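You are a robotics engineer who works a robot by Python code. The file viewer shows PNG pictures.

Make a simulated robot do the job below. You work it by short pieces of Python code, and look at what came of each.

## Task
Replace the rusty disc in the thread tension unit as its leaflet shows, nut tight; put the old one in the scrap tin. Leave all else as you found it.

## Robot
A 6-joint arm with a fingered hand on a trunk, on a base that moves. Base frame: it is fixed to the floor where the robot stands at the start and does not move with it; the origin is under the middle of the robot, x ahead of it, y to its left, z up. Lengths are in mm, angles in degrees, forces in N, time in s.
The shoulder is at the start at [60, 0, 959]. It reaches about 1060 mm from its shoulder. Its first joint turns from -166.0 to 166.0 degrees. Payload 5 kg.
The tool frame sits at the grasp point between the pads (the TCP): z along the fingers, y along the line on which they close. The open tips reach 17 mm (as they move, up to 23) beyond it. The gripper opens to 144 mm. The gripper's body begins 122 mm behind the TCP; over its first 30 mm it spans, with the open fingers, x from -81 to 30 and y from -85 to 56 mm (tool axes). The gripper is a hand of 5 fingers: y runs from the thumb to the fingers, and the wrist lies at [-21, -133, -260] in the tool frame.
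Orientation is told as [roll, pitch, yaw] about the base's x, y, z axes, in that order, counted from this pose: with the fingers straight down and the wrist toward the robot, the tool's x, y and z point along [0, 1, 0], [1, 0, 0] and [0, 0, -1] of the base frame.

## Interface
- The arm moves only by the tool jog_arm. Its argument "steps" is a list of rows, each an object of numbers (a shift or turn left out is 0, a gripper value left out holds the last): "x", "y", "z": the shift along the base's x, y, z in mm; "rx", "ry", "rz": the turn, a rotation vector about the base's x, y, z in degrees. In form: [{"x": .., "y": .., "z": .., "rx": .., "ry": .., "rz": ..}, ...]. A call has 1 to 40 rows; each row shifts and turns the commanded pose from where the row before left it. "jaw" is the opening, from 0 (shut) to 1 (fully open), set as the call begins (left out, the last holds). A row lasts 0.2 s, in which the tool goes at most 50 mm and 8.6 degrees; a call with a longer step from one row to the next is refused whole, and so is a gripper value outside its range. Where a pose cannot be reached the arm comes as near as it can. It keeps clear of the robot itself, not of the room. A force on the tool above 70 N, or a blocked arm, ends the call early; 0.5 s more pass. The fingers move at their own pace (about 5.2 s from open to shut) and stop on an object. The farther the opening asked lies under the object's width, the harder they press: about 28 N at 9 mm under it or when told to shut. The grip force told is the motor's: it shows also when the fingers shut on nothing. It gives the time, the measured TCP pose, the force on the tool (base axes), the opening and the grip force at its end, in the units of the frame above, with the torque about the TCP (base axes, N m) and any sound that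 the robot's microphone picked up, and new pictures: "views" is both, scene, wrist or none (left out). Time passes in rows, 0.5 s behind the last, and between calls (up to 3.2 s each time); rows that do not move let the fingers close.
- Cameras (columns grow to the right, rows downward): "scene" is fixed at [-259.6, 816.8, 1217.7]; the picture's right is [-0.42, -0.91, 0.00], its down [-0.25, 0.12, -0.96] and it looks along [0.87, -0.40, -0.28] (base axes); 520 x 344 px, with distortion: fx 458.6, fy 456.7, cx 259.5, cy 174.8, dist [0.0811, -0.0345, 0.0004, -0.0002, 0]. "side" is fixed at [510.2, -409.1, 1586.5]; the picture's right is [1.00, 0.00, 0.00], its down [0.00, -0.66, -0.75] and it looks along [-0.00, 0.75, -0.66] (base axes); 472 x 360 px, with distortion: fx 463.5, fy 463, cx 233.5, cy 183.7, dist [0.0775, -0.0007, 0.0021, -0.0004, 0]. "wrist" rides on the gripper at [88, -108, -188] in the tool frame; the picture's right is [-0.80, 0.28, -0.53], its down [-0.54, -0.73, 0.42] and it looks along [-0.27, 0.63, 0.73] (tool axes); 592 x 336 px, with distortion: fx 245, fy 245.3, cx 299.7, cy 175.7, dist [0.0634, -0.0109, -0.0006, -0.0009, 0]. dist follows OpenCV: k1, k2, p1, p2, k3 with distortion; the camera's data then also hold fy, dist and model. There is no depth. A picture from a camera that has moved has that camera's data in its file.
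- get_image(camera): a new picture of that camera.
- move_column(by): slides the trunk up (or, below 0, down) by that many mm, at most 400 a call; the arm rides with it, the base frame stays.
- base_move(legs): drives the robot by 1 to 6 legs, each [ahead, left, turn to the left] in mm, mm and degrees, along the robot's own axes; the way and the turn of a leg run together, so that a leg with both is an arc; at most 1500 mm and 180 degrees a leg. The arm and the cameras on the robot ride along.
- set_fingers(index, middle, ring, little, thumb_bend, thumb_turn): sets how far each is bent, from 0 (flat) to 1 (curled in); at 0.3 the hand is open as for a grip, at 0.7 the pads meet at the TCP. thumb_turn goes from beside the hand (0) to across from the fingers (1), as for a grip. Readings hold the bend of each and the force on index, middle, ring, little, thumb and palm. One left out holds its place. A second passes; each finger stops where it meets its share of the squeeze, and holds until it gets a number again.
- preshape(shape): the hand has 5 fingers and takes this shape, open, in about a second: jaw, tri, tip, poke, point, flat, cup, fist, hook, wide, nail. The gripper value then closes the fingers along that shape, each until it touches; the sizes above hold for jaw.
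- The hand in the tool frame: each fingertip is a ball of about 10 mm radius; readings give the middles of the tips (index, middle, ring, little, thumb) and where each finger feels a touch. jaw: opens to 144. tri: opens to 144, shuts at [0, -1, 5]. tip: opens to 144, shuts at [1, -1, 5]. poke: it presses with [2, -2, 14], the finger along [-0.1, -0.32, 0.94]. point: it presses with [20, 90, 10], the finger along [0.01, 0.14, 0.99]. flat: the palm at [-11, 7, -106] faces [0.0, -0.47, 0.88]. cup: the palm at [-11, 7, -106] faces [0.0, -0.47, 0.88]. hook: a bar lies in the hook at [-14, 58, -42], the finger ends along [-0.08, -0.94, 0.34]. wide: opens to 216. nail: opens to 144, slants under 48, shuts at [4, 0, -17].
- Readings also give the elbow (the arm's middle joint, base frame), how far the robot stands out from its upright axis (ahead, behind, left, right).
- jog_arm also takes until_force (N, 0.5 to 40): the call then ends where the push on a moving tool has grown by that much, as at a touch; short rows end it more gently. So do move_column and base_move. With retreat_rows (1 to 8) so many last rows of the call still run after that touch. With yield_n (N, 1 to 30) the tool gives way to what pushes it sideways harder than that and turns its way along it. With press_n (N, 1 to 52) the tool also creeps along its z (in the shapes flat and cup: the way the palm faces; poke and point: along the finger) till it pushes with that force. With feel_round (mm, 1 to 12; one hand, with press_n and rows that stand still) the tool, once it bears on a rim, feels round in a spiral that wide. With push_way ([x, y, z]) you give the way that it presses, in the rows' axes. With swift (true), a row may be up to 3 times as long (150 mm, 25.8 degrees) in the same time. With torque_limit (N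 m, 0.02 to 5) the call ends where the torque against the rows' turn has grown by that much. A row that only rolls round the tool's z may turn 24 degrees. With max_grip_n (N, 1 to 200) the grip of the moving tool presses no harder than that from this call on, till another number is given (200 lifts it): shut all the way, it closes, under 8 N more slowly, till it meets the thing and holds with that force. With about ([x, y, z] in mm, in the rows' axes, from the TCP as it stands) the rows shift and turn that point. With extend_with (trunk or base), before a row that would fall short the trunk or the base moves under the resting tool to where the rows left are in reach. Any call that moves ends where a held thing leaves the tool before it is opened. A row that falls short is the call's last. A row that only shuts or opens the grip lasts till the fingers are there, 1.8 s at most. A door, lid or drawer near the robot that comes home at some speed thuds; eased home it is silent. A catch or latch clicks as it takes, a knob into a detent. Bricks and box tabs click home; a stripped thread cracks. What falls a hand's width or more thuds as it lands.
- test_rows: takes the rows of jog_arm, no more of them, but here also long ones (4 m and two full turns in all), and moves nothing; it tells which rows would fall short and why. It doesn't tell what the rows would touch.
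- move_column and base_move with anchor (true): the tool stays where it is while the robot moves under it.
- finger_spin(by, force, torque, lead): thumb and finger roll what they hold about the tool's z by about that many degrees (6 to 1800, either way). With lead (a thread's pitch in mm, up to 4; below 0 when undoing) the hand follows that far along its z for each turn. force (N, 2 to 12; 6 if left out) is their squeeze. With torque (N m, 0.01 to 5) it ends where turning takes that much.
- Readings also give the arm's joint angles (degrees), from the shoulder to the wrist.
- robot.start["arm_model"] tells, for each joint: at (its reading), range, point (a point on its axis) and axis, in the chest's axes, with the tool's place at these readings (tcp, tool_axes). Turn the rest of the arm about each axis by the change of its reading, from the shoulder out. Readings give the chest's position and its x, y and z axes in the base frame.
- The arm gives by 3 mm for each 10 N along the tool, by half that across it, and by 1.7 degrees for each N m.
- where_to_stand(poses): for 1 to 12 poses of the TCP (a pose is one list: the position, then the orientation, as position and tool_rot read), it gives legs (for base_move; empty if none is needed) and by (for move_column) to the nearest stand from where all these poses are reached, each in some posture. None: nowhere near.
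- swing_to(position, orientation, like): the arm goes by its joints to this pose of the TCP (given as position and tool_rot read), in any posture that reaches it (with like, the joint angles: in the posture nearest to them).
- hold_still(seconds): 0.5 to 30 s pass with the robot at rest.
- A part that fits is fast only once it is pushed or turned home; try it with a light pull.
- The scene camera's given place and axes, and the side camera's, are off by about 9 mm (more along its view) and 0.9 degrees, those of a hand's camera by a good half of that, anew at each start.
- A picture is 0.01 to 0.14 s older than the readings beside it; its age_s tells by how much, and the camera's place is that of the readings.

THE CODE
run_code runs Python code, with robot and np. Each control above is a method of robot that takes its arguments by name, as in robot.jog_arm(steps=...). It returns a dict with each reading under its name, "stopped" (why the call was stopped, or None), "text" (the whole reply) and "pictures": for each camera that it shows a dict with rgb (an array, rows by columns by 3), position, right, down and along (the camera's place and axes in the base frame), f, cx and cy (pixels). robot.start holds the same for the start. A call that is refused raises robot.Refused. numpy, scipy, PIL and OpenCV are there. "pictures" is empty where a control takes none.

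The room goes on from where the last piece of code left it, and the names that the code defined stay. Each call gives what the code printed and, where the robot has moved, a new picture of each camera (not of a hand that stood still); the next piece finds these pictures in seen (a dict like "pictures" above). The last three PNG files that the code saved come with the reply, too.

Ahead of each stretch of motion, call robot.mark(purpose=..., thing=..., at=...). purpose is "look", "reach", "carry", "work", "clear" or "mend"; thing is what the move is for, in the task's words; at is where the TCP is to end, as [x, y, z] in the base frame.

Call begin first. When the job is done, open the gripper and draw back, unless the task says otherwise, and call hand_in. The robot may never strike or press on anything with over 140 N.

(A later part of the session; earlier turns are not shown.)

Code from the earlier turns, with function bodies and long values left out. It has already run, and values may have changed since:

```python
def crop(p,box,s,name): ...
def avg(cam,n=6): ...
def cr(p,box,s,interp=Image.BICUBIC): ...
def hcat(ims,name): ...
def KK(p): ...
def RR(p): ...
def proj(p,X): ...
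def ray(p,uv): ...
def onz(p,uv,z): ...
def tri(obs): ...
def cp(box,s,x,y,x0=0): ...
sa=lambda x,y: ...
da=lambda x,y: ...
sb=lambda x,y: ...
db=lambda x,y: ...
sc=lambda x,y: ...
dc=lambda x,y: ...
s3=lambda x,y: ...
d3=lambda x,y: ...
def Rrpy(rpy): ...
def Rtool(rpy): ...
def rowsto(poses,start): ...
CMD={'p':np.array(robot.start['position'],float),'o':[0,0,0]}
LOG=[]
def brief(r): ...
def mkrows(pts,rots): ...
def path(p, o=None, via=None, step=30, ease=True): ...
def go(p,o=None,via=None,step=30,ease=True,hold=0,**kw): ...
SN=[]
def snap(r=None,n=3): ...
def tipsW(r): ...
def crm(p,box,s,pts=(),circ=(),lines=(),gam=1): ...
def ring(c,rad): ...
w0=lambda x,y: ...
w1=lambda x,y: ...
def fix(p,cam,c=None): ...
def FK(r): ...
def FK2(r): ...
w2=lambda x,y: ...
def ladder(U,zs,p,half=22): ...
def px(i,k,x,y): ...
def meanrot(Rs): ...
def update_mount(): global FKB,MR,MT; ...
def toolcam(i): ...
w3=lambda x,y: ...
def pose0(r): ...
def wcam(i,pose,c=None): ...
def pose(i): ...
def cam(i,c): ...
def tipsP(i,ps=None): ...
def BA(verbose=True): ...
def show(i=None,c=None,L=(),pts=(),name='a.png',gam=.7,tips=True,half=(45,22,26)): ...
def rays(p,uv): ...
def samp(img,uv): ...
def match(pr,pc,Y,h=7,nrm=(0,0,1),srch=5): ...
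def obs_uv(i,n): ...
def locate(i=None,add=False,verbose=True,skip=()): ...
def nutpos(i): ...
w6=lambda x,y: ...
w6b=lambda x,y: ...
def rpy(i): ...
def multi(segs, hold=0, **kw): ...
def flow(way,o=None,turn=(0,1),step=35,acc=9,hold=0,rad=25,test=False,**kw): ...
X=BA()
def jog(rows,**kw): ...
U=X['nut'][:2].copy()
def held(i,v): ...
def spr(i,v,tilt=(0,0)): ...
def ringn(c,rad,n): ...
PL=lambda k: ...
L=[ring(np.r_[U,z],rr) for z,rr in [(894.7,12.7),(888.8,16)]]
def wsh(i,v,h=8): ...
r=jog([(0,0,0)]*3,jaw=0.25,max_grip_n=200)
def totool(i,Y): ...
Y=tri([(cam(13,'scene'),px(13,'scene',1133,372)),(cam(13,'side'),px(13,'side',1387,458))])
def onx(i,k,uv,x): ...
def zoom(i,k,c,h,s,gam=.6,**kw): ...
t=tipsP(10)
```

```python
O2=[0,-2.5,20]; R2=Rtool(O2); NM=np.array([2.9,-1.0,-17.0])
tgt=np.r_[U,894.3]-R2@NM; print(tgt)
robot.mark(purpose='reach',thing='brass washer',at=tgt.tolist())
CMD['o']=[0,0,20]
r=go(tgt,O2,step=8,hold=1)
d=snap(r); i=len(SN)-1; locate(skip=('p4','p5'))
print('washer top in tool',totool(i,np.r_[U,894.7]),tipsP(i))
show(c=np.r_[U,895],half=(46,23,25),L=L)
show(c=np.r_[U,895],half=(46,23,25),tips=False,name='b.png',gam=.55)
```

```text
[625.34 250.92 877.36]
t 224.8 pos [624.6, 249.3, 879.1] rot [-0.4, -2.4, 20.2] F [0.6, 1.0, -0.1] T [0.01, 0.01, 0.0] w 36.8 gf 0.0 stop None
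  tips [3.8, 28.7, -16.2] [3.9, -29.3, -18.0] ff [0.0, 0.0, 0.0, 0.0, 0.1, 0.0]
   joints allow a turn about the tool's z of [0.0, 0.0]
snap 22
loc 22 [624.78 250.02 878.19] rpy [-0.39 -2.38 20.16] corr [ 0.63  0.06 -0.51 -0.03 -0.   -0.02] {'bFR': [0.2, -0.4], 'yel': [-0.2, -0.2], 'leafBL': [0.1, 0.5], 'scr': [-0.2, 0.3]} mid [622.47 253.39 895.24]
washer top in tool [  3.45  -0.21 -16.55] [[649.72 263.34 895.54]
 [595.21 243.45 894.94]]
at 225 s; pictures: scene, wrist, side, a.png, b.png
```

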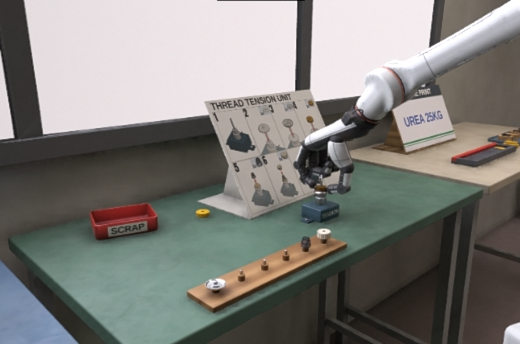

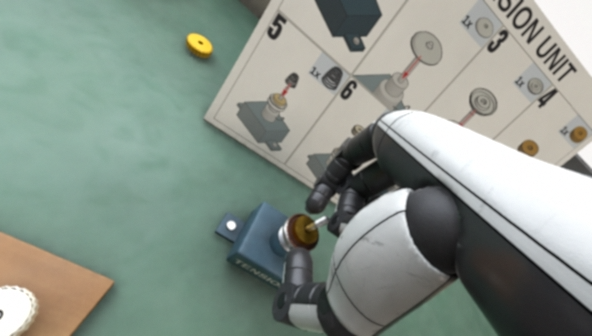

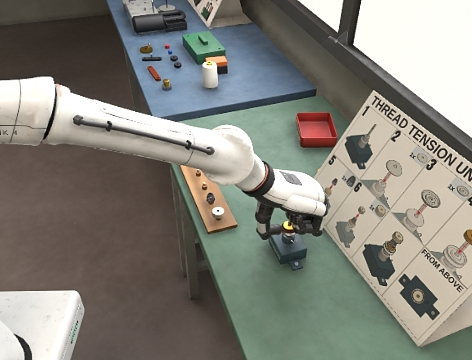

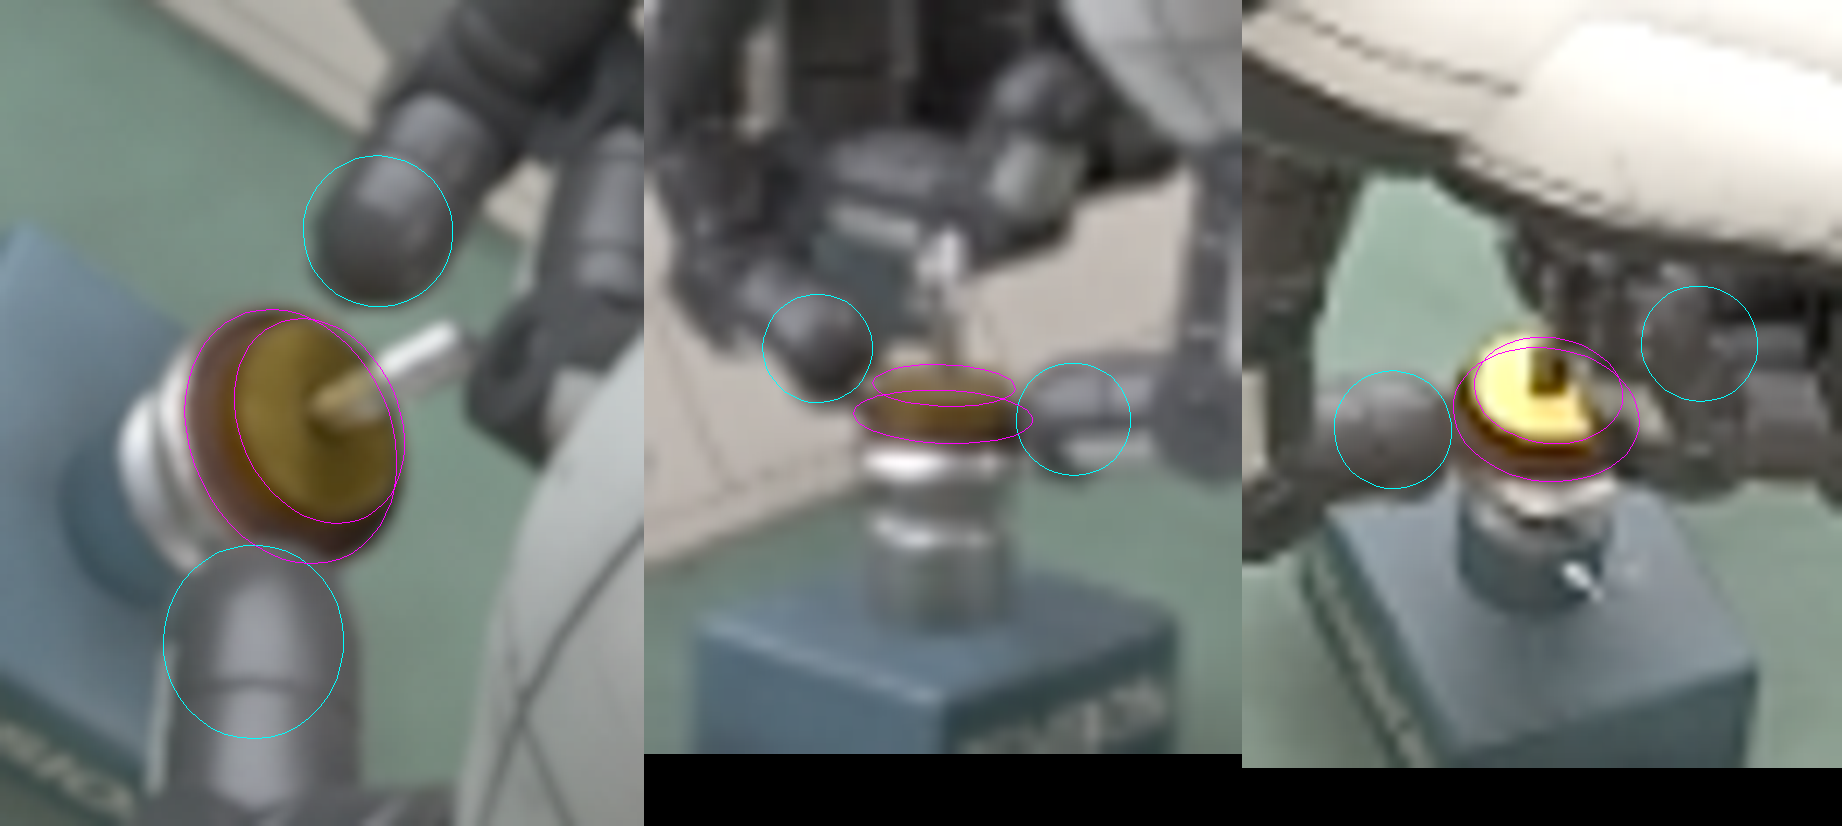

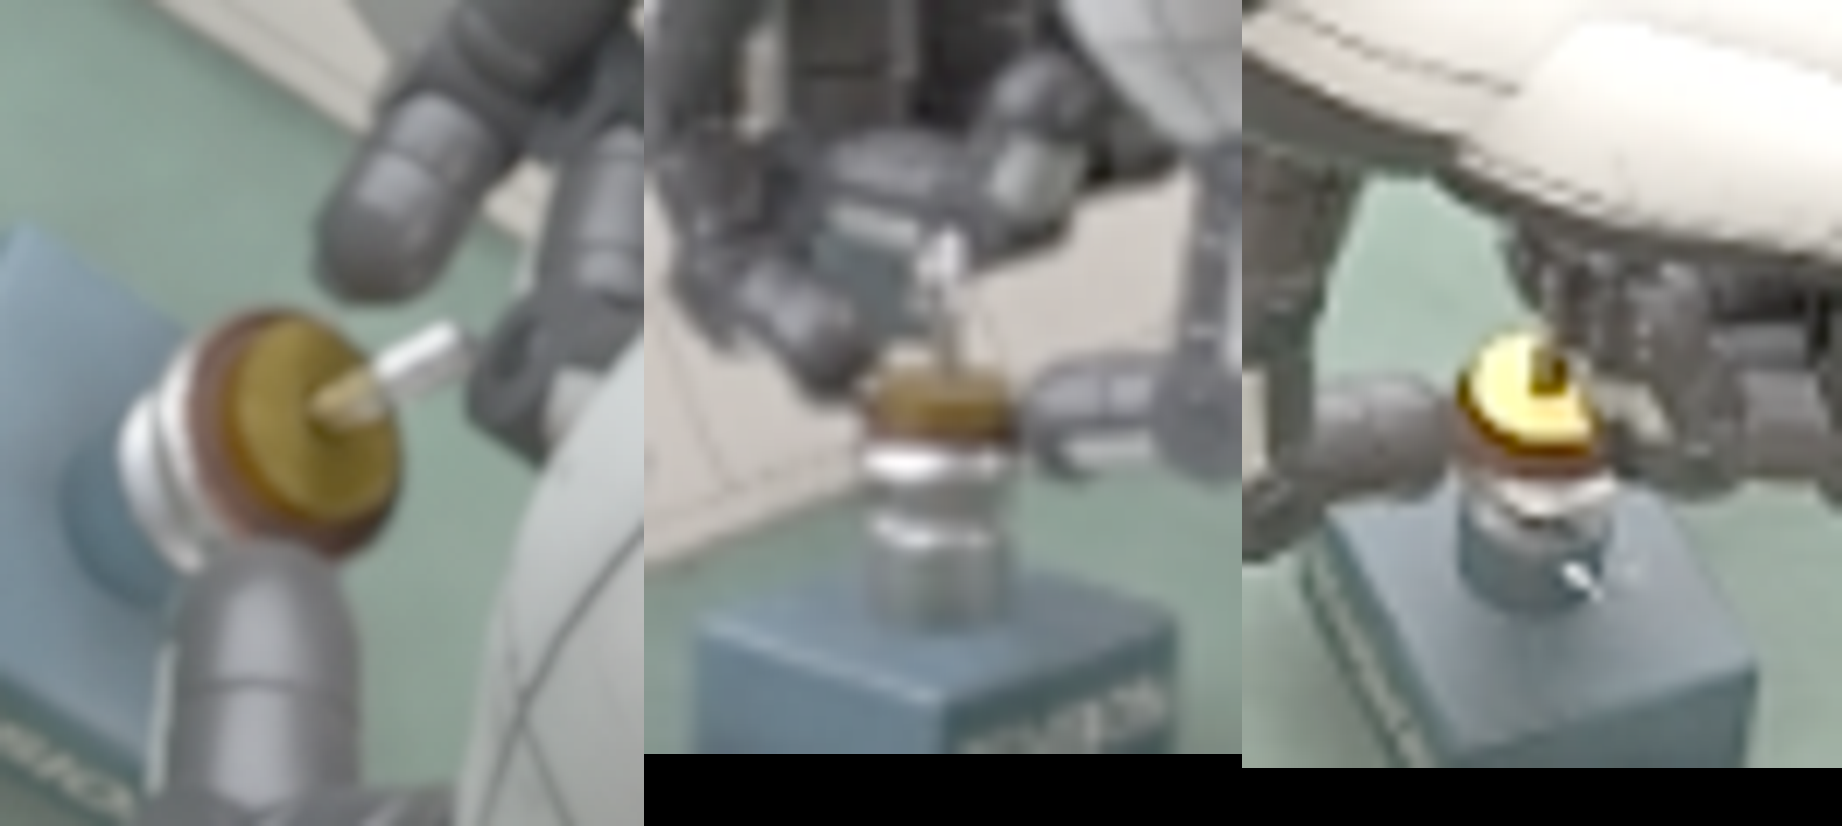

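```python
print([ (round(x['position'][2]),x['joint angles']) for x in LOG[-12::2]+LOG[-1:]])
print(robot.test_rows(steps=[dict(z=45),dict(x=-187,y=190,z=-40),dict(z=-56)])['text'])
r=jog([(0.1,0,-1.2),(0,0,0),(0,0,0),(0,0,0)],jaw=0,max_grip_n=7)
d=snap(r); i=len(SN)-1; locate(skip=('p4','p5'))
print('washer top in tool',totool(i,np.r_[U,894.7]),tipsP(i))
show(c=np.r_[U,895],half=(42,20,22),L=L)
show(c=np.r_[U,895],half=(42,20,22),tips=False,name='b.png',gam=.55)
```

```text
[(874, [-49.5, 2.2, 0.0, 118.3, -44.3, 36.2, 45.8]), (859, [-49.7, 3.2, 0.0, 119.5, -46.3, 34.1, 49.4]), (922, [-22.9, 8.1, 0.0, 104.2, -12.7, 35.9, -4.1]), (902, [-22.8, 8.9, 0.0, 106.2, -12.1, 32.4, -2.9]), (907, [-22.9, 8.7, 0.0, 105.6, -12.3, 33.5, -3.2]), (907, [-22.8, 8.7, 0.0, 105.6, -12.3, 33.4, -3.2]), (879, [-22.5, 9.0, 0.0, 110.4, -11.1, 24.6, -0.1])]
every row is in reach
fingertips at the last pose, as now bent (base frame): [[463.0, 452.0, 844.0], [433.0, 425.0, 894.0], [436.0, 402.0, 905.0], [440.0, 386.0, 915.0], [408.0, 432.0, 844.0]]
t 226.1 pos [625.0, 249.2, 878.9] rot [-0.4, -2.4, 20.2] F [0.6, -0.5, 1.9] T [0.02, 0.0, 0.02] w 26.4 gf 4.8 stop None
  tips [3.8, 22.2, -17.0] [3.1, -25.7, -18.5] ff [3.5, 0.0, 0.0, 0.0, 3.1, 0.1]
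   mean force [-0.1, 0.07, 0.89]
   touch [[0.8, 15.4, -8.8], None, None, None, [1.3, -17.2, -10.5]]
   joints allow a turn about the tool's z of [0.0, 0.0]
snap 23
loc 23 [625.31 249.99 877.95] rpy [-0.37 -2.41 20.19] corr [ 0.91  0.05 -0.21  0.02 -0.03 -0.02] {'bFR': [0.2, -0.3], 'yel': [-0.1, -0.3], 'leafBL': [0.0, 0.3], 'scr': [-0.2, 0.3]} mid [621.73 252.47 895.59]
washer top in tool [  3.67  -0.67 -16.82] [[644.1  261.06 895.84]
 [599.36 243.88 895.33]]
at 226 s; pictures: scene, wrist, side, a.png, b.png
```

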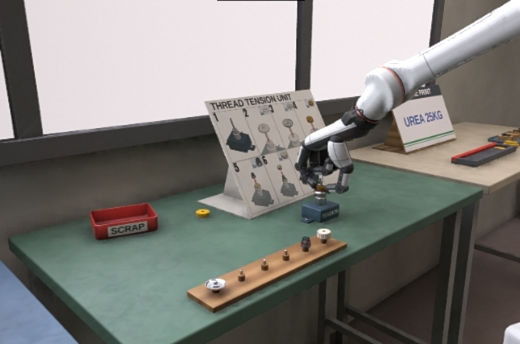

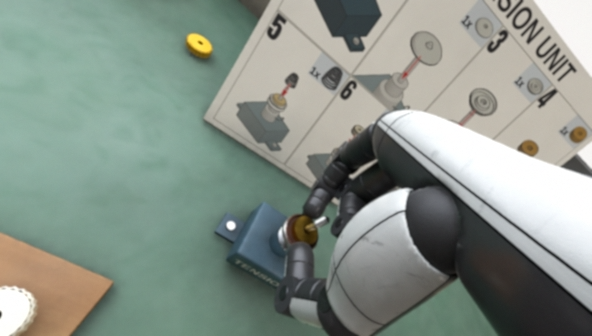

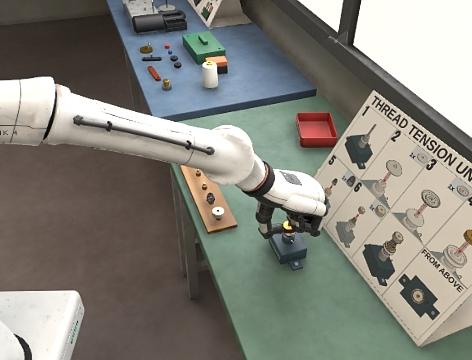

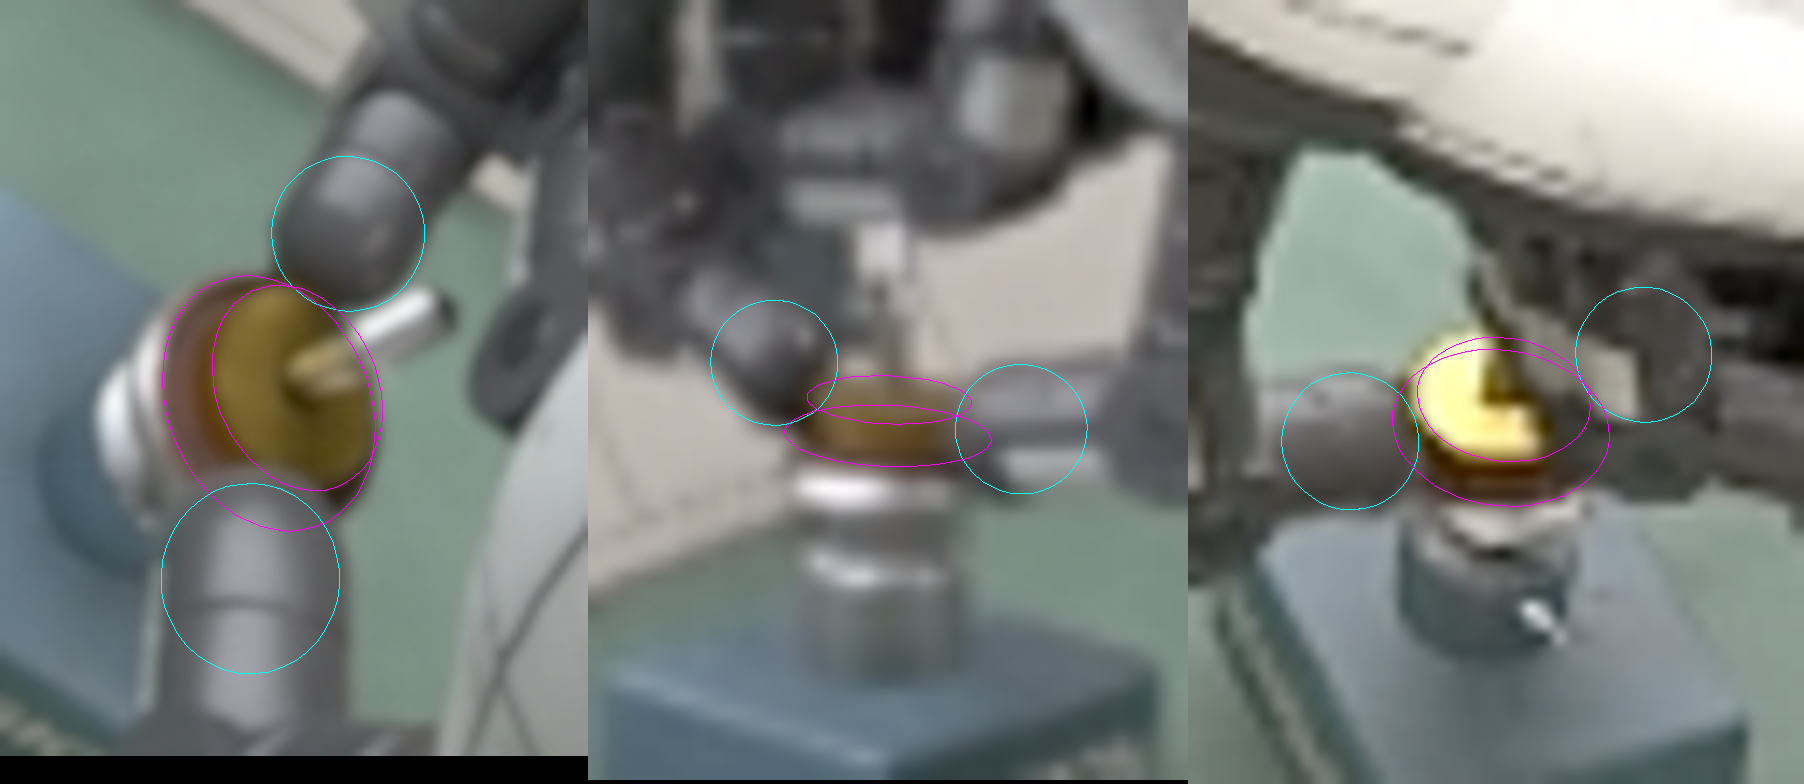

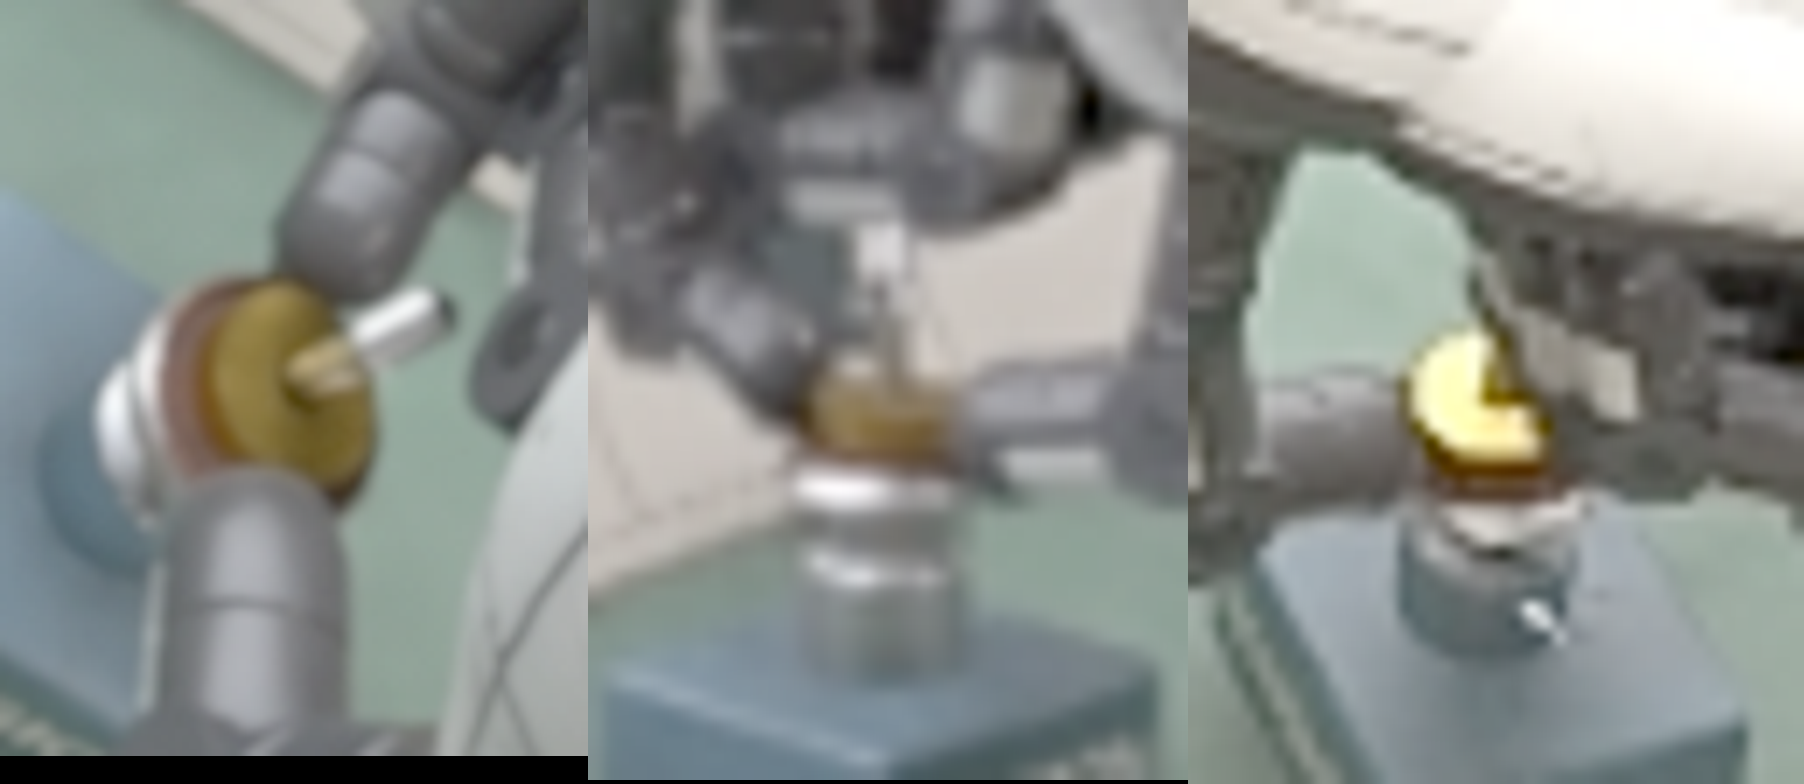

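```python
for x in (8,10,12): print('scene near corner',x,onx(23,'scene',px(23,'scene',995,503),x))
print('snap21 thumb',SN[21]['r']['fingertips'][4])
for x in (8,10,12): print(' scene',onx(21,'scene',cp((315,162),20,290,390),x),' side',onx(21,'side',cp((261,202),20,950,436,600),7-x))
for x in (6,8,10): print(' index scene',onx(21,'scene',cp((296,158),20,1520,385,1200),x))
T=np.array(SN[23]['r']['fingertips'])[[0,4]]
hcat([crm(toolcam(j),(275,180,345,295),8,gam=.55) for j in (21,22,23)],'a.png')
hcat([crm(SN[j]['scene'],(300,170,345,202),14,gam=.5) for j in (20,22,23)],'b.png')
for r in LOG:
    if 'touch' in r and r['touch'][0] and r['touch'][4]:
        t=np.array(r['fingertips']); a=np.array(r['touch'][0])-t[0]; b=np.array(r['touch'][4])-t[4]
        print(r['clock'],a,round(np.linalg.norm(a),1),b,round(np.linalg.norm(b),1),r['gripper_width'],round(t[0,1]-t[4,1],1),r['bend'])
```

```text
scene near corner 8 [  8.   -25.35  -7.45]
scene near corner 10 [ 10.   -26.8   -8.34]
scene near corner 12 [ 12.   -28.25  -9.22]
snap21 thumb [3.1, -30.6, -17.8]
 scene [  8.   -30.8   -8.37]  side [ -1.   -27.55  -2.92]
 scene [ 10.   -32.29  -9.12]  side [ -3.  -28.6  -5.2]
 scene [ 12.   -33.78  -9.87]  side [ -5.   -29.66  -7.48]
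 index scene [ 6.   21.88 -7.3 ]
 index scene [ 8.   20.26 -8.05]
 index scene [10.   18.65 -8.8 ]
10.1 [ 0.9 -7.7  0.7] 7.8 [-0.3  9.1 -0.2] 9.1 25.8 45.0 [0.63, 0.98, 1.0, 1.0, 0.63, 1.0]
184.3 [-1.3 -8.9  0.7] 9.0 [ 1.5  9.  -0.8] 9.2 23.8 43.5 [0.64, 1.0, 1.0, 1.0, 0.63, 1.0]
190.0 [-1.7 -8.9  1.1] 9.1 [1.1 8.6 0.6] 8.7 24.1 43.5 [0.64, 1.0, 1.0, 1.0, 0.63, 1.0]
192.4 [-1.8 -8.7  0.2] 8.9 [-0.7  8.8 -0.1] 8.8 25.0 43.1 [0.64, 1.0, 1.0, 1.0, 0.63, 1.0]
199.0 [-2.8 -7.6 -0.2] 8.1 [1.4 9.2 2.5] 9.6 16.8 36.9 [0.65, 0.96, 0.98, 0.99, 0.65, 1.0]
200.7 [-1.4 -9.   0.1] 9.1 [1.4 9.2 2.1] 9.5 18.0 33.5 [0.67, 1.0, 1.0, 1.0, 0.65, 1.0]
203.9 [-3.7 -8.6  0.4] 9.4 [1.1 9.  2.1] 9.3 18.1 32.9 [0.67, 1.0, 1.0, 1.0, 0.65, 1.0]
206.4 [-2.8 -8.7  1. ] 9.2 [2.3 9.2 2.3] 9.8 18.3 32.9 [0.68, 1.0, 1.0, 1.0, 0.65, 1.0]
207.7 [-0.9 -7.9  2.3] 8.3 [1.2 9.7 1.5] 9.9 18.3 32.9 [0.68, 1.0, 1.0, 1.0, 0.65, 1.0]
214.7 [-0.7 -6.1  3.8] 7.2 [0.3 8.1 4.2] 9.1 23.8 42.4 [0.64, 0.96, 0.98, 0.99, 0.64, 1.0]
216.2 [ 0.2 -8.2  1.5] 8.3 [-0.6  4.4  9.5] 10.5 22.0 33.8 [0.66, 1.0, 1.0, 1.0, 0.65, 1.0]
226.1 [-3.  -6.8  8.2] 11.1 [-1.8  8.5  8. ] 11.8 26.4 47.9 [0.72, 0.96, 0.97, 0.99, 0.48, 1.0]
at 226 s; pictures: a.png, b.png
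```

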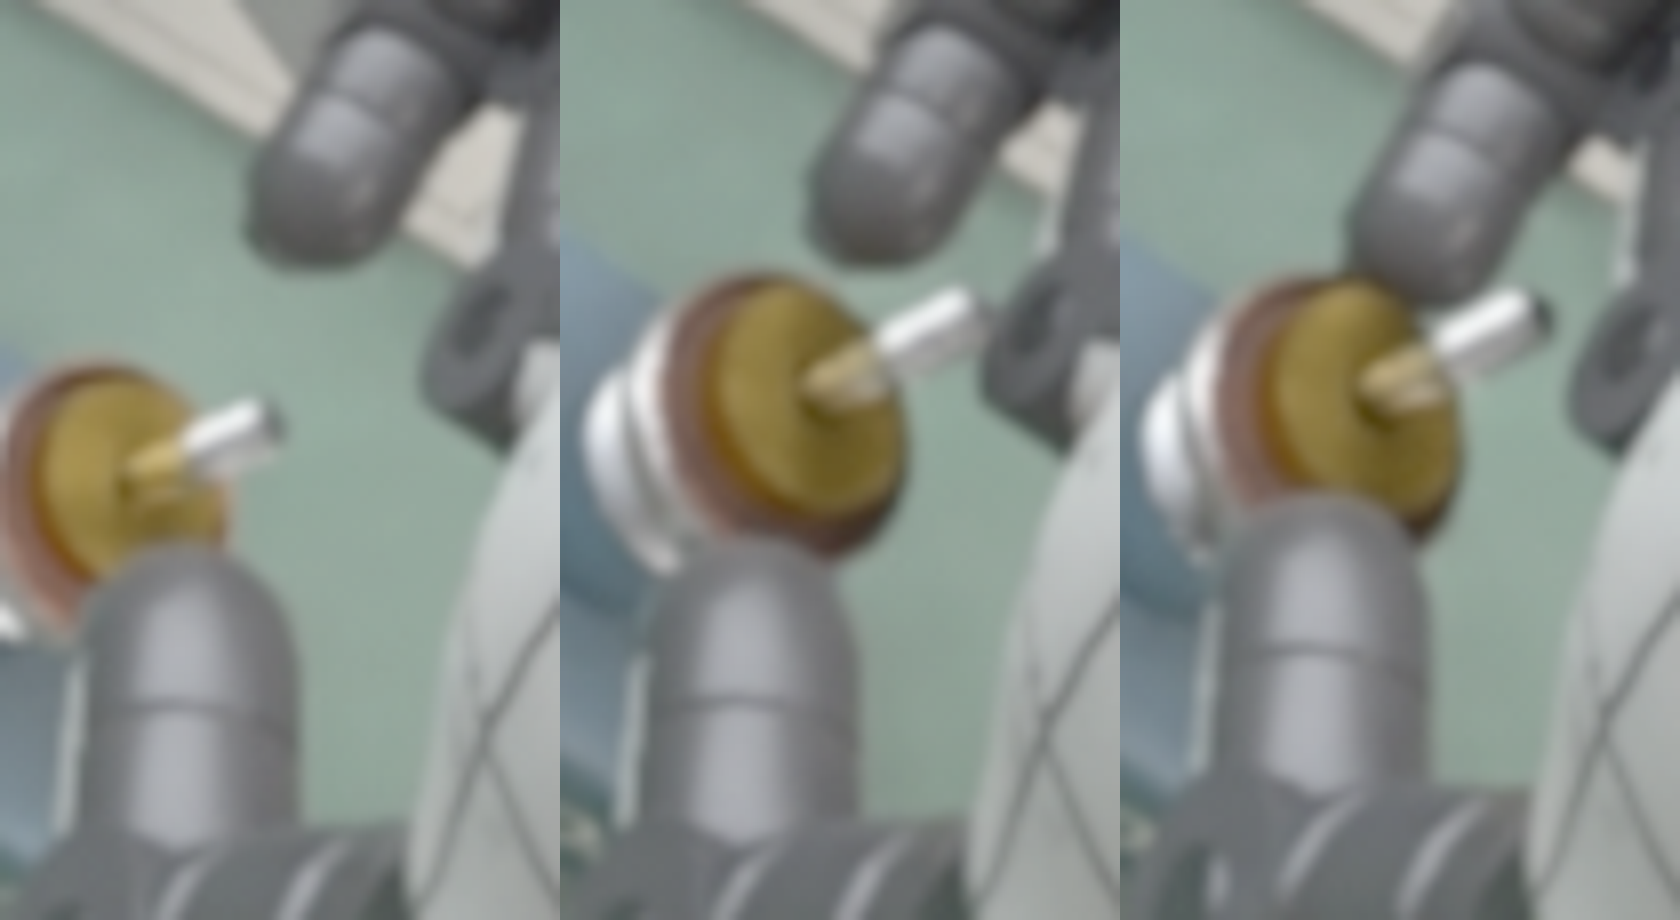

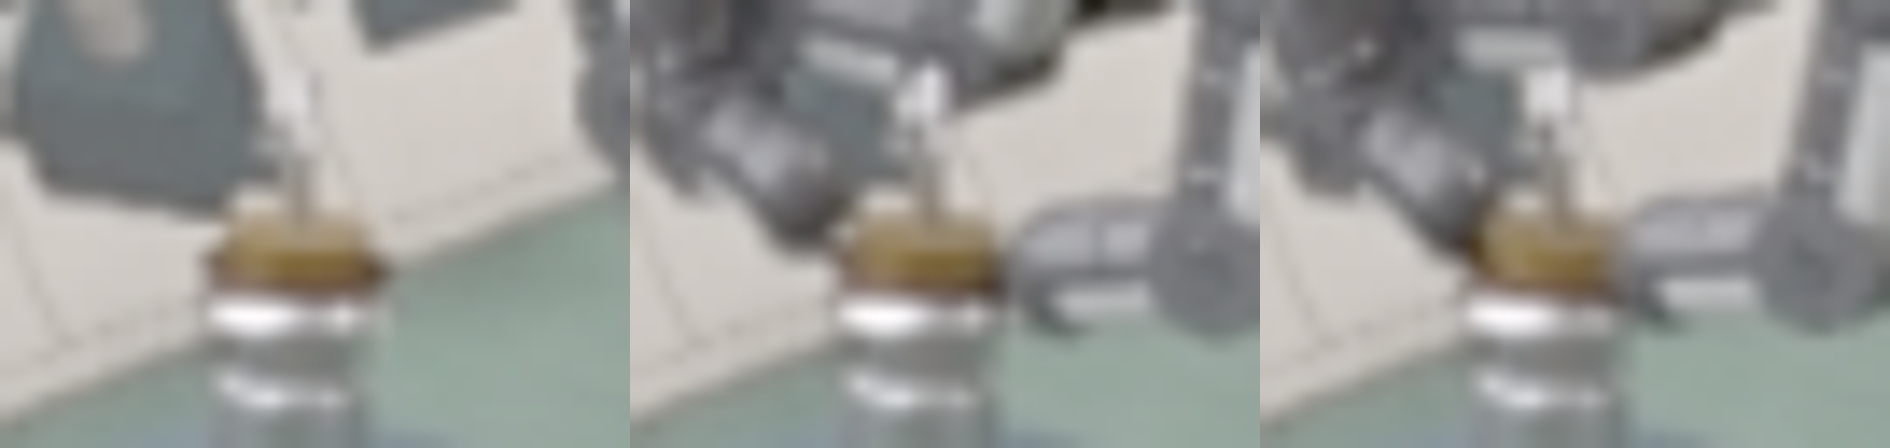

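```python
robot.mark(purpose='mend',thing='brass washer',at=[625,250,881.4])
r=jog([(0,0,1.8),(0,0,2)],jaw=0.215)
d=snap(r); i=len(SN)-1; locate(skip=('p4','p5'))
print('washer top in tool',totool(i,np.r_[U,894.7]))
dz=881.3-pose(i)[0][2]; print(dz)
r=jog([(0,0,dz if abs(dz)>.6 else 0)]+[(0,0,0)]*3,jaw=0,max_grip_n=6)
d=snap(r); i=len(SN)-1; locate(skip=('p4','p5'))
print('washer top in tool',totool(i,np.r_[U,894.7]))
show(c=np.r_[U,895],half=(42,20,22),L=L)
```

```text
t 227.2 pos [622.8, 250.5, 882.5] rot [-0.4, -2.4, 20.2] F [0.6, -0.1, 0.2] T [0.01, 0.03, 0.01] w 29.0 gf 0.1 stop None
  tips [4.1, 25.0, -17.3] [3.3, -28.3, -18.1] ff [0.0, 0.1, 0.0, 0.1, 0.0, 0.1]
   joints allow a turn about the tool's z of [0.0, 0.0]
snap 24
loc 24 [624.12 250.64 880.73] rpy [-0.42 -2.39 20.17] corr [ 1.   -0.22 -0.79 -0.06  0.   -0.01] {'bFR': [0.3, -0.4], 'yel': [-0.2, -0.1], 'leafBL': [0.1, 0.5], 'scr': [-0.3, 0.3]} mid [620.56 253.41 898.32]
washer top in tool [  2.65   0.09 -14.  ]
0.5725141967969876
t 228.8 pos [622.9, 250.4, 882.6] rot [-0.4, -2.4, 20.2] F [0.0, -0.5, -0.1] T [0.0, 0.03, 0.01] w 25.0 gf 5.9 stop None
  tips [4.5, 23.0, -16.5] [3.1, -23.9, -18.3] ff [4.4, 0.0, 0.0, 0.0, 4.5, 0.0]
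   mean force [-0.05, -0.05, 0.3]
   touch [[-1.8, 15.9, -7.3], None, None, None, [-1.0, -15.7, -6.7]]
   joints allow a turn about the tool's z of [0.0, 0.0]
snap 25
loc 25 [624.16 250.55 880.87] rpy [-0.45 -2.39 20.17] corr [ 1.   -0.21 -0.69 -0.05 -0.   -0.05] {'bFR': [0.2, -0.4], 'yel': [-0.2, -0.1], 'leafBL': [0.2, 0.5], 'scr': [-0.3, 0.3]} mid [621.7  253.84 898.21]
washer top in tool [  2.74   0.08 -13.86]
at 229 s; pictures: scene, wrist, side, a.png
```

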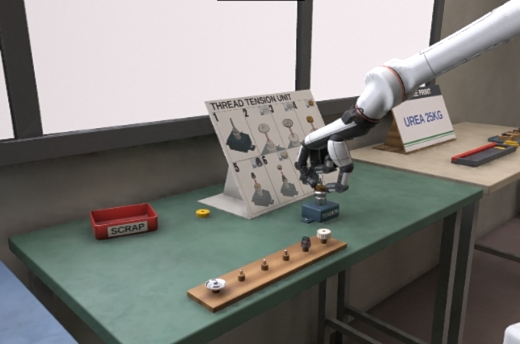

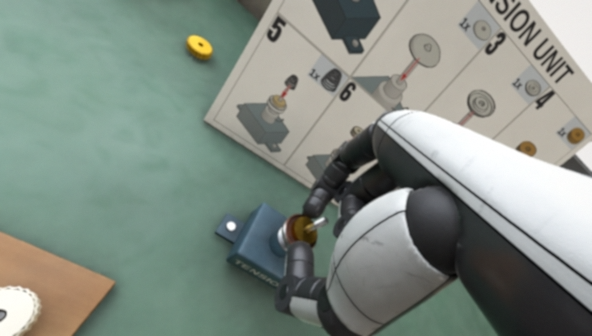

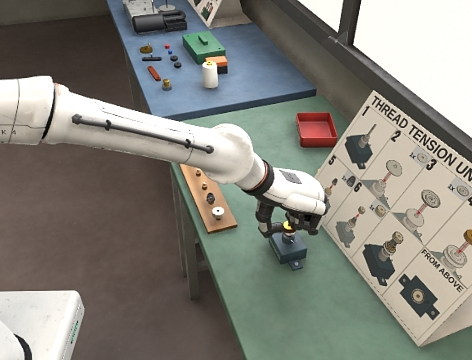

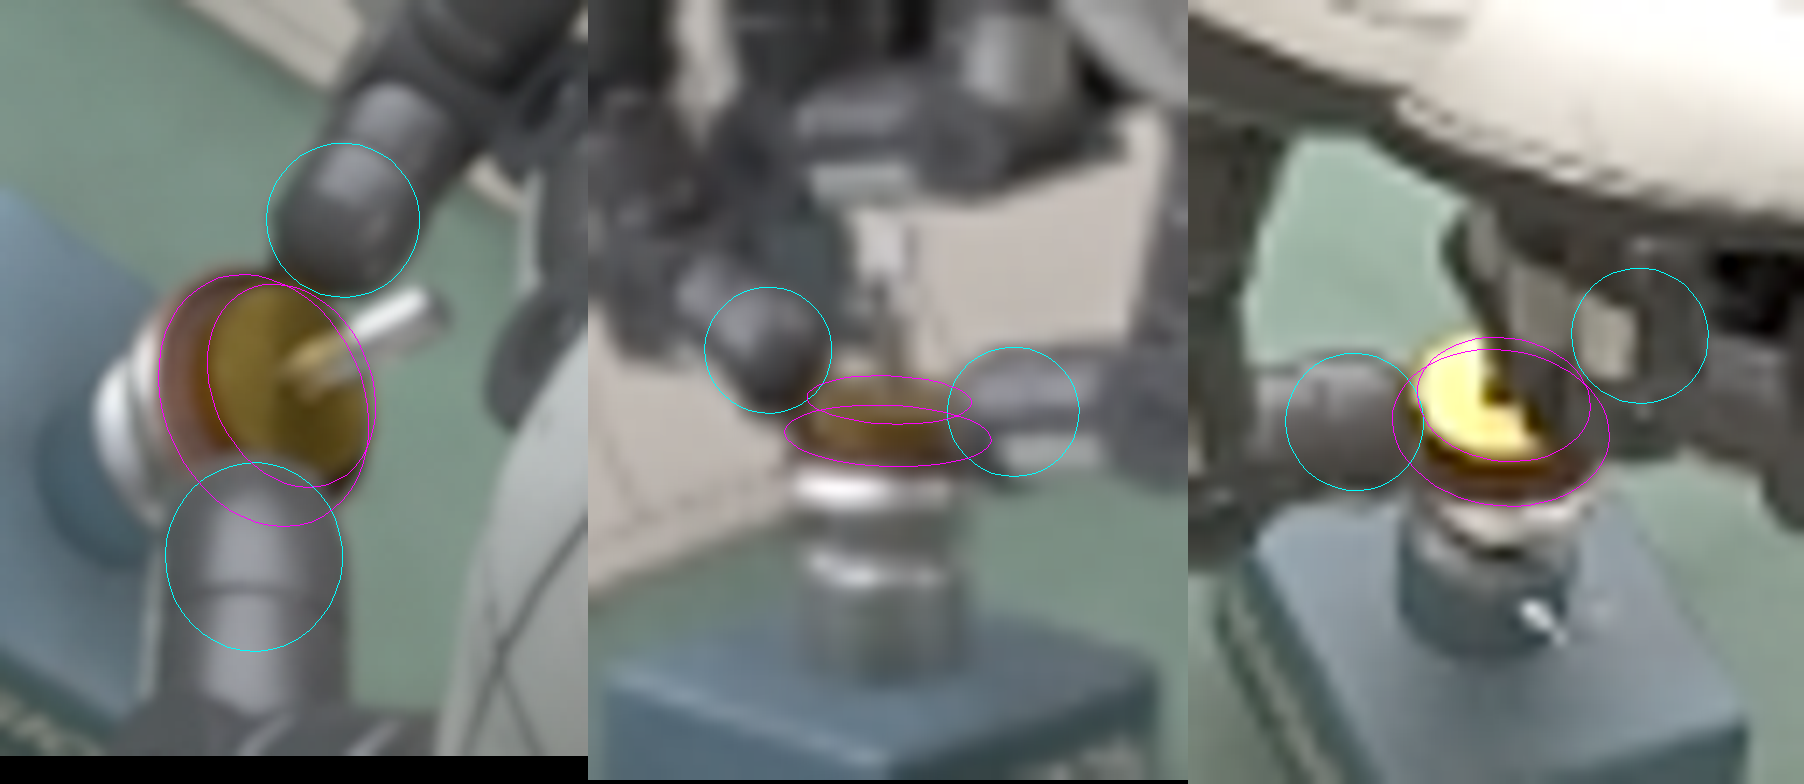

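```python
robot.mark(purpose='mend',thing='brass washer',at=[624.8,250.6,883.7])
r=jog([(0.3,0,1.4),(0.3,0,1.5)],jaw=0.205)
d=snap(r); i=len(SN)-1; locate(skip=('p4','p5'))
dz=883.7-pose(i)[0][2]; print(dz)
r=jog([(0,0,dz if abs(dz)>.5 else 0)]+[(0,0,0)]*3,jaw=0,max_grip_n=6)
d=snap(r); i=len(SN)-1; locate(skip=('p4','p5'))
print('washer top in tool',totool(i,np.r_[U,894.7]))
show(c=np.r_[U,895],half=(42,20,22),L=L)
show(c=np.r_[U,895],half=(36,18,20),tips=False,name='b.png',gam=.55)
```

```text
t 229.6 pos [626.6, 249.1, 883.0] rot [-0.4, -2.4, 20.2] F [0.4, 1.1, -0.1] T [-0.06, 0.03, 0.02] w 27.7 gf 0.0 stop None
  tips [2.9, 24.8, -16.8] [2.5, -26.5, -18.4] ff [0.1, 0.0, 0.0, 0.0, 0.0, 0.1]
   joints allow a turn about the tool's z of [0.0, 0.0]
snap 26
loc 26 [625.61 250.13 882.89] rpy [-0.39 -2.41 20.18] corr [ 0.05 -0.06 -0.48 -0.04  0.01 -0.03] {'bFR': [0.0, -0.3], 'yel': [-0.1, -0.1], 'leafBL': [0.1, 0.4], 'scr': [-0.1, 0.3]} mid [623.14 252.23 900.42]
0.8087321014462532
t 230.6 pos [625.0, 249.2, 884.6] rot [-0.4, -2.4, 20.2] F [0.0, -0.4, 1.0] T [0.02, -0.03, 0.0] w 18.7 gf 6.1 stop stopped in row 2: the held thing left the tool; the commanded pose is now the measured one
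  tips [3.6, 17.3, -17.6] [3.2, -21.6, -18.6] ff [2.9, 0.1, 0.0, 0.0, 2.7, 0.0]
   touch [[3.2, 10.6, -10.6], None, None, None, [0.8, -13.6, -9.0]]
   joints allow a turn about the tool's z of [0.0, 0.0]
   stopped in row 2 the held thing left the tool; the commanded pose is now the measured one
snap 27
loc 27 [626.06 250.02 884.3 ] rpy [-0.39 -2.43 20.16] corr [ 1.18 -0.17 -0.04  0.01 -0.03 -0.08] {'bFR': [0.1, -0.3], 'yel': [-0.0, -0.2], 'leafBL': [0.1, 0.3], 'scr': [-0.0, 0.3]} mid [622.11 252.33 902.27]
washer top in tool [  3.93  -1.66 -10.51]
at 231 s; pictures: scene, wrist, side, a.png, b.png
```

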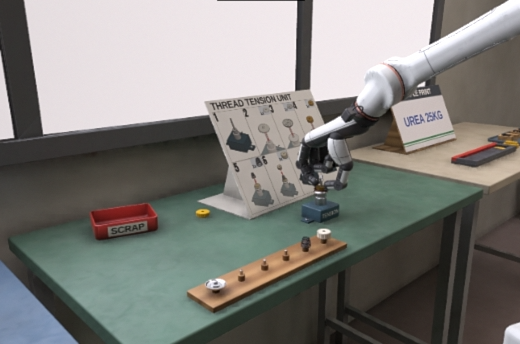

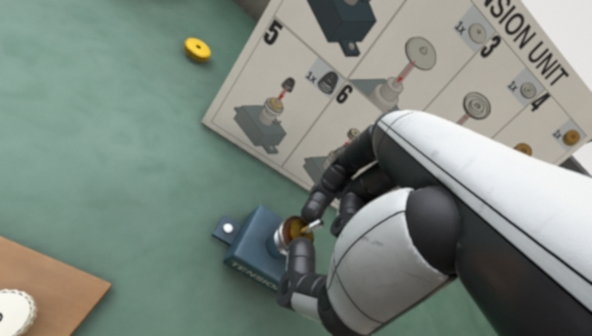

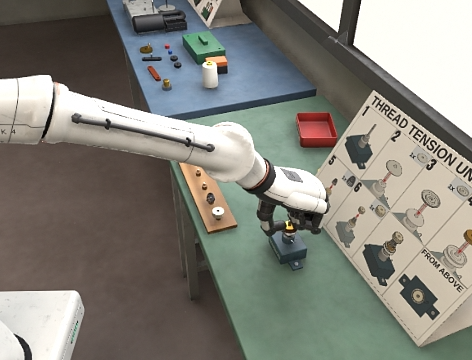

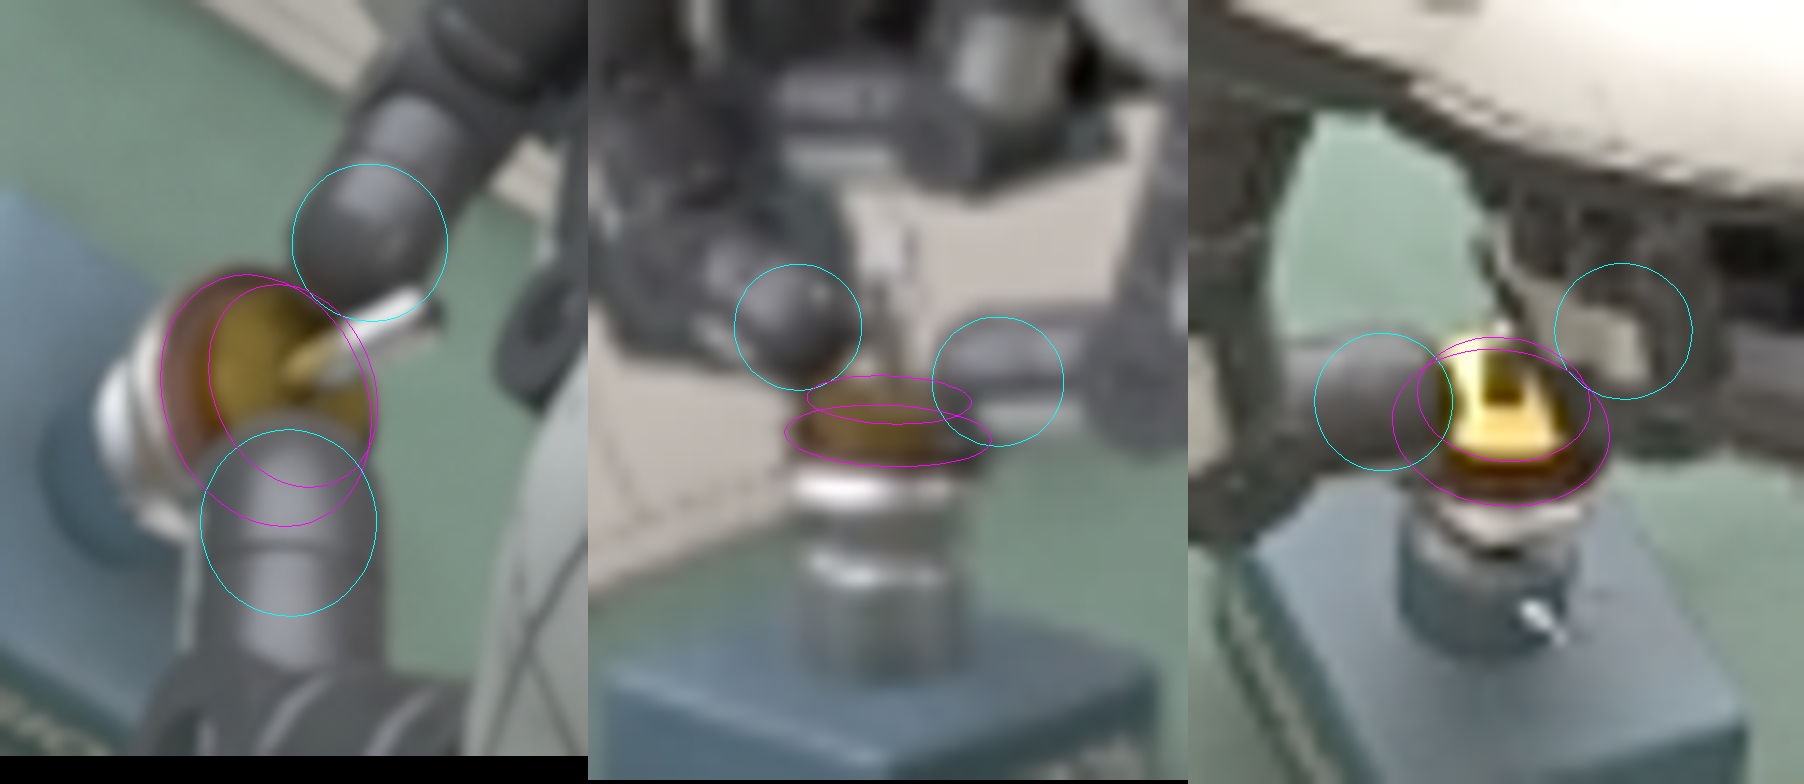

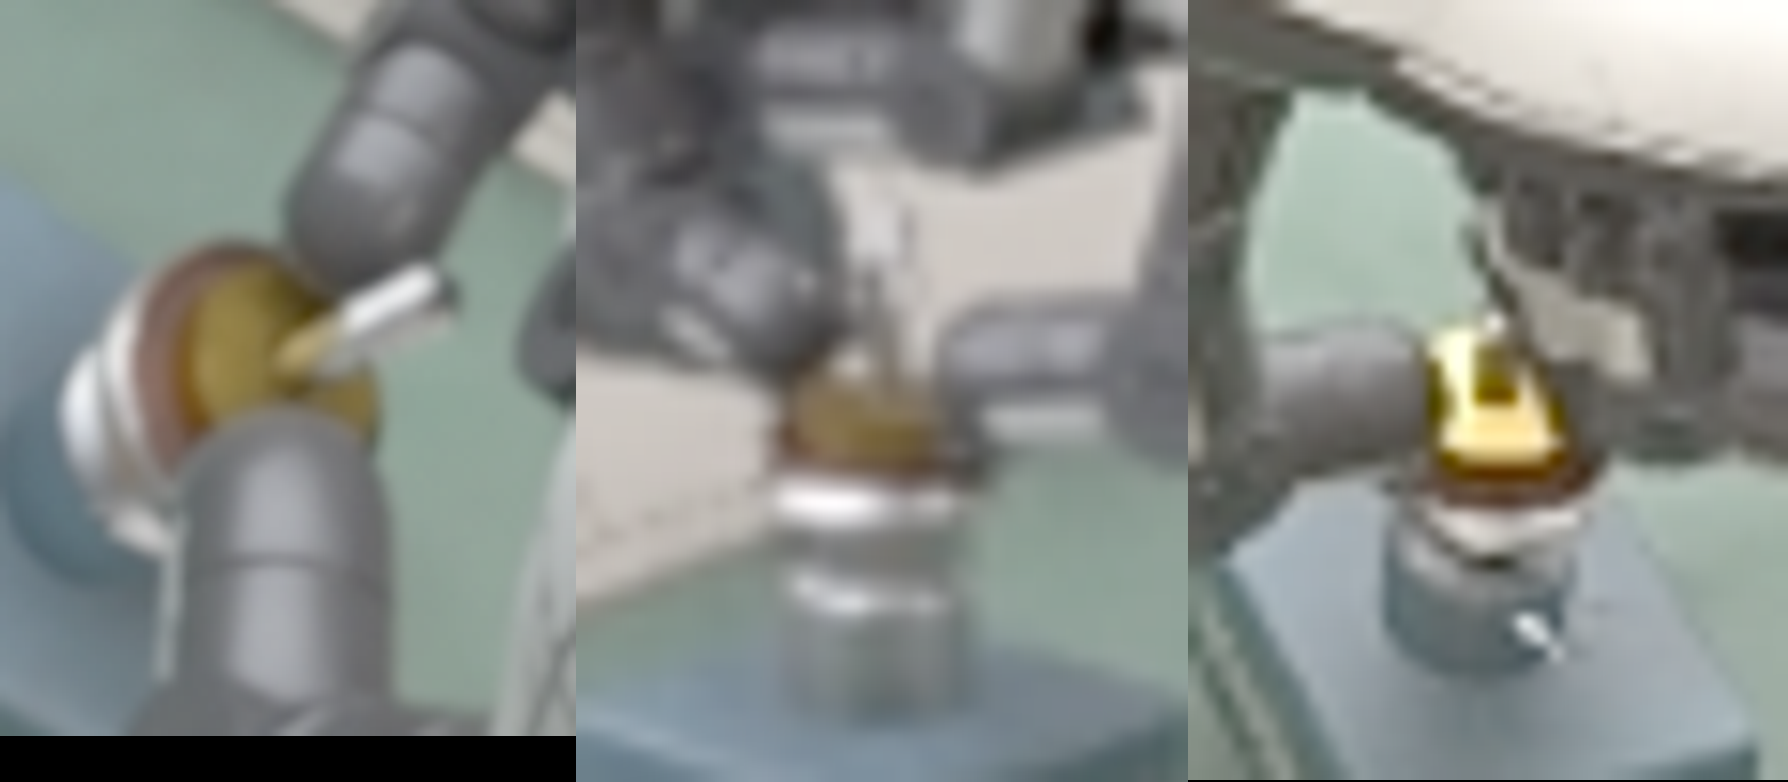

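```python
WSH=totool(27,np.r_[U,894.7])
robot.mark(purpose='carry',thing='brass washer, to a free peg',at=(np.r_[X['p3'][:2],845]-R2@WSH).tolist())
r=jog([(0,0,1),(0,0,2),(0,0,3),(0,0,4),(0,0,0)])
d=snap(r); i=len(SN)-1; locate(skip=('p4','p5'))
def wsh(i,v,h=6): B=held(i,v); return [ring(B,12.4),ring(B-[0,0,h],12.4)]
show(c=np.r_[U,902],half=(33,18,18),L=wsh(i,WSH),tips=False)
show(c=np.r_[U,902],half=(33,18,18),tips=False,name='b.png',gam=.55)
```

```text
t 231.9 pos [626.2, 249.8, 894.1] rot [-0.4, -2.4, 20.2] F [-2.0, 0.2, -0.5] T [0.0, -0.05, 0.0] w 14.6 gf 5.9 stop None
  tips [4.4, 17.0, -16.2] [2.7, -20.3, -17.8] ff [3.8, 0.0, 0.0, 0.0, 5.0, 0.0]
   touch [[-1.4, 9.2, -7.6], None, None, None, [1.1, -13.1, -6.8]]
   joints allow a turn about the tool's z of [0.0, 0.0]
snap 28
loc 28 [626.64 249.96 894.09] rpy [-0.37 -2.44 20.16] corr [ 0.58 -0.18 -0.13  0.01 -0.03 -0.02] {'bFR': [0.1, -0.2], 'yel': [-0.1, -0.2], 'leafBL': [0.1, 0.2], 'scr': [-0.0, 0.2]} mid [623.15 252.58 910.99]
at 232 s; pictures: scene, wrist, side, a.png, b.png
```

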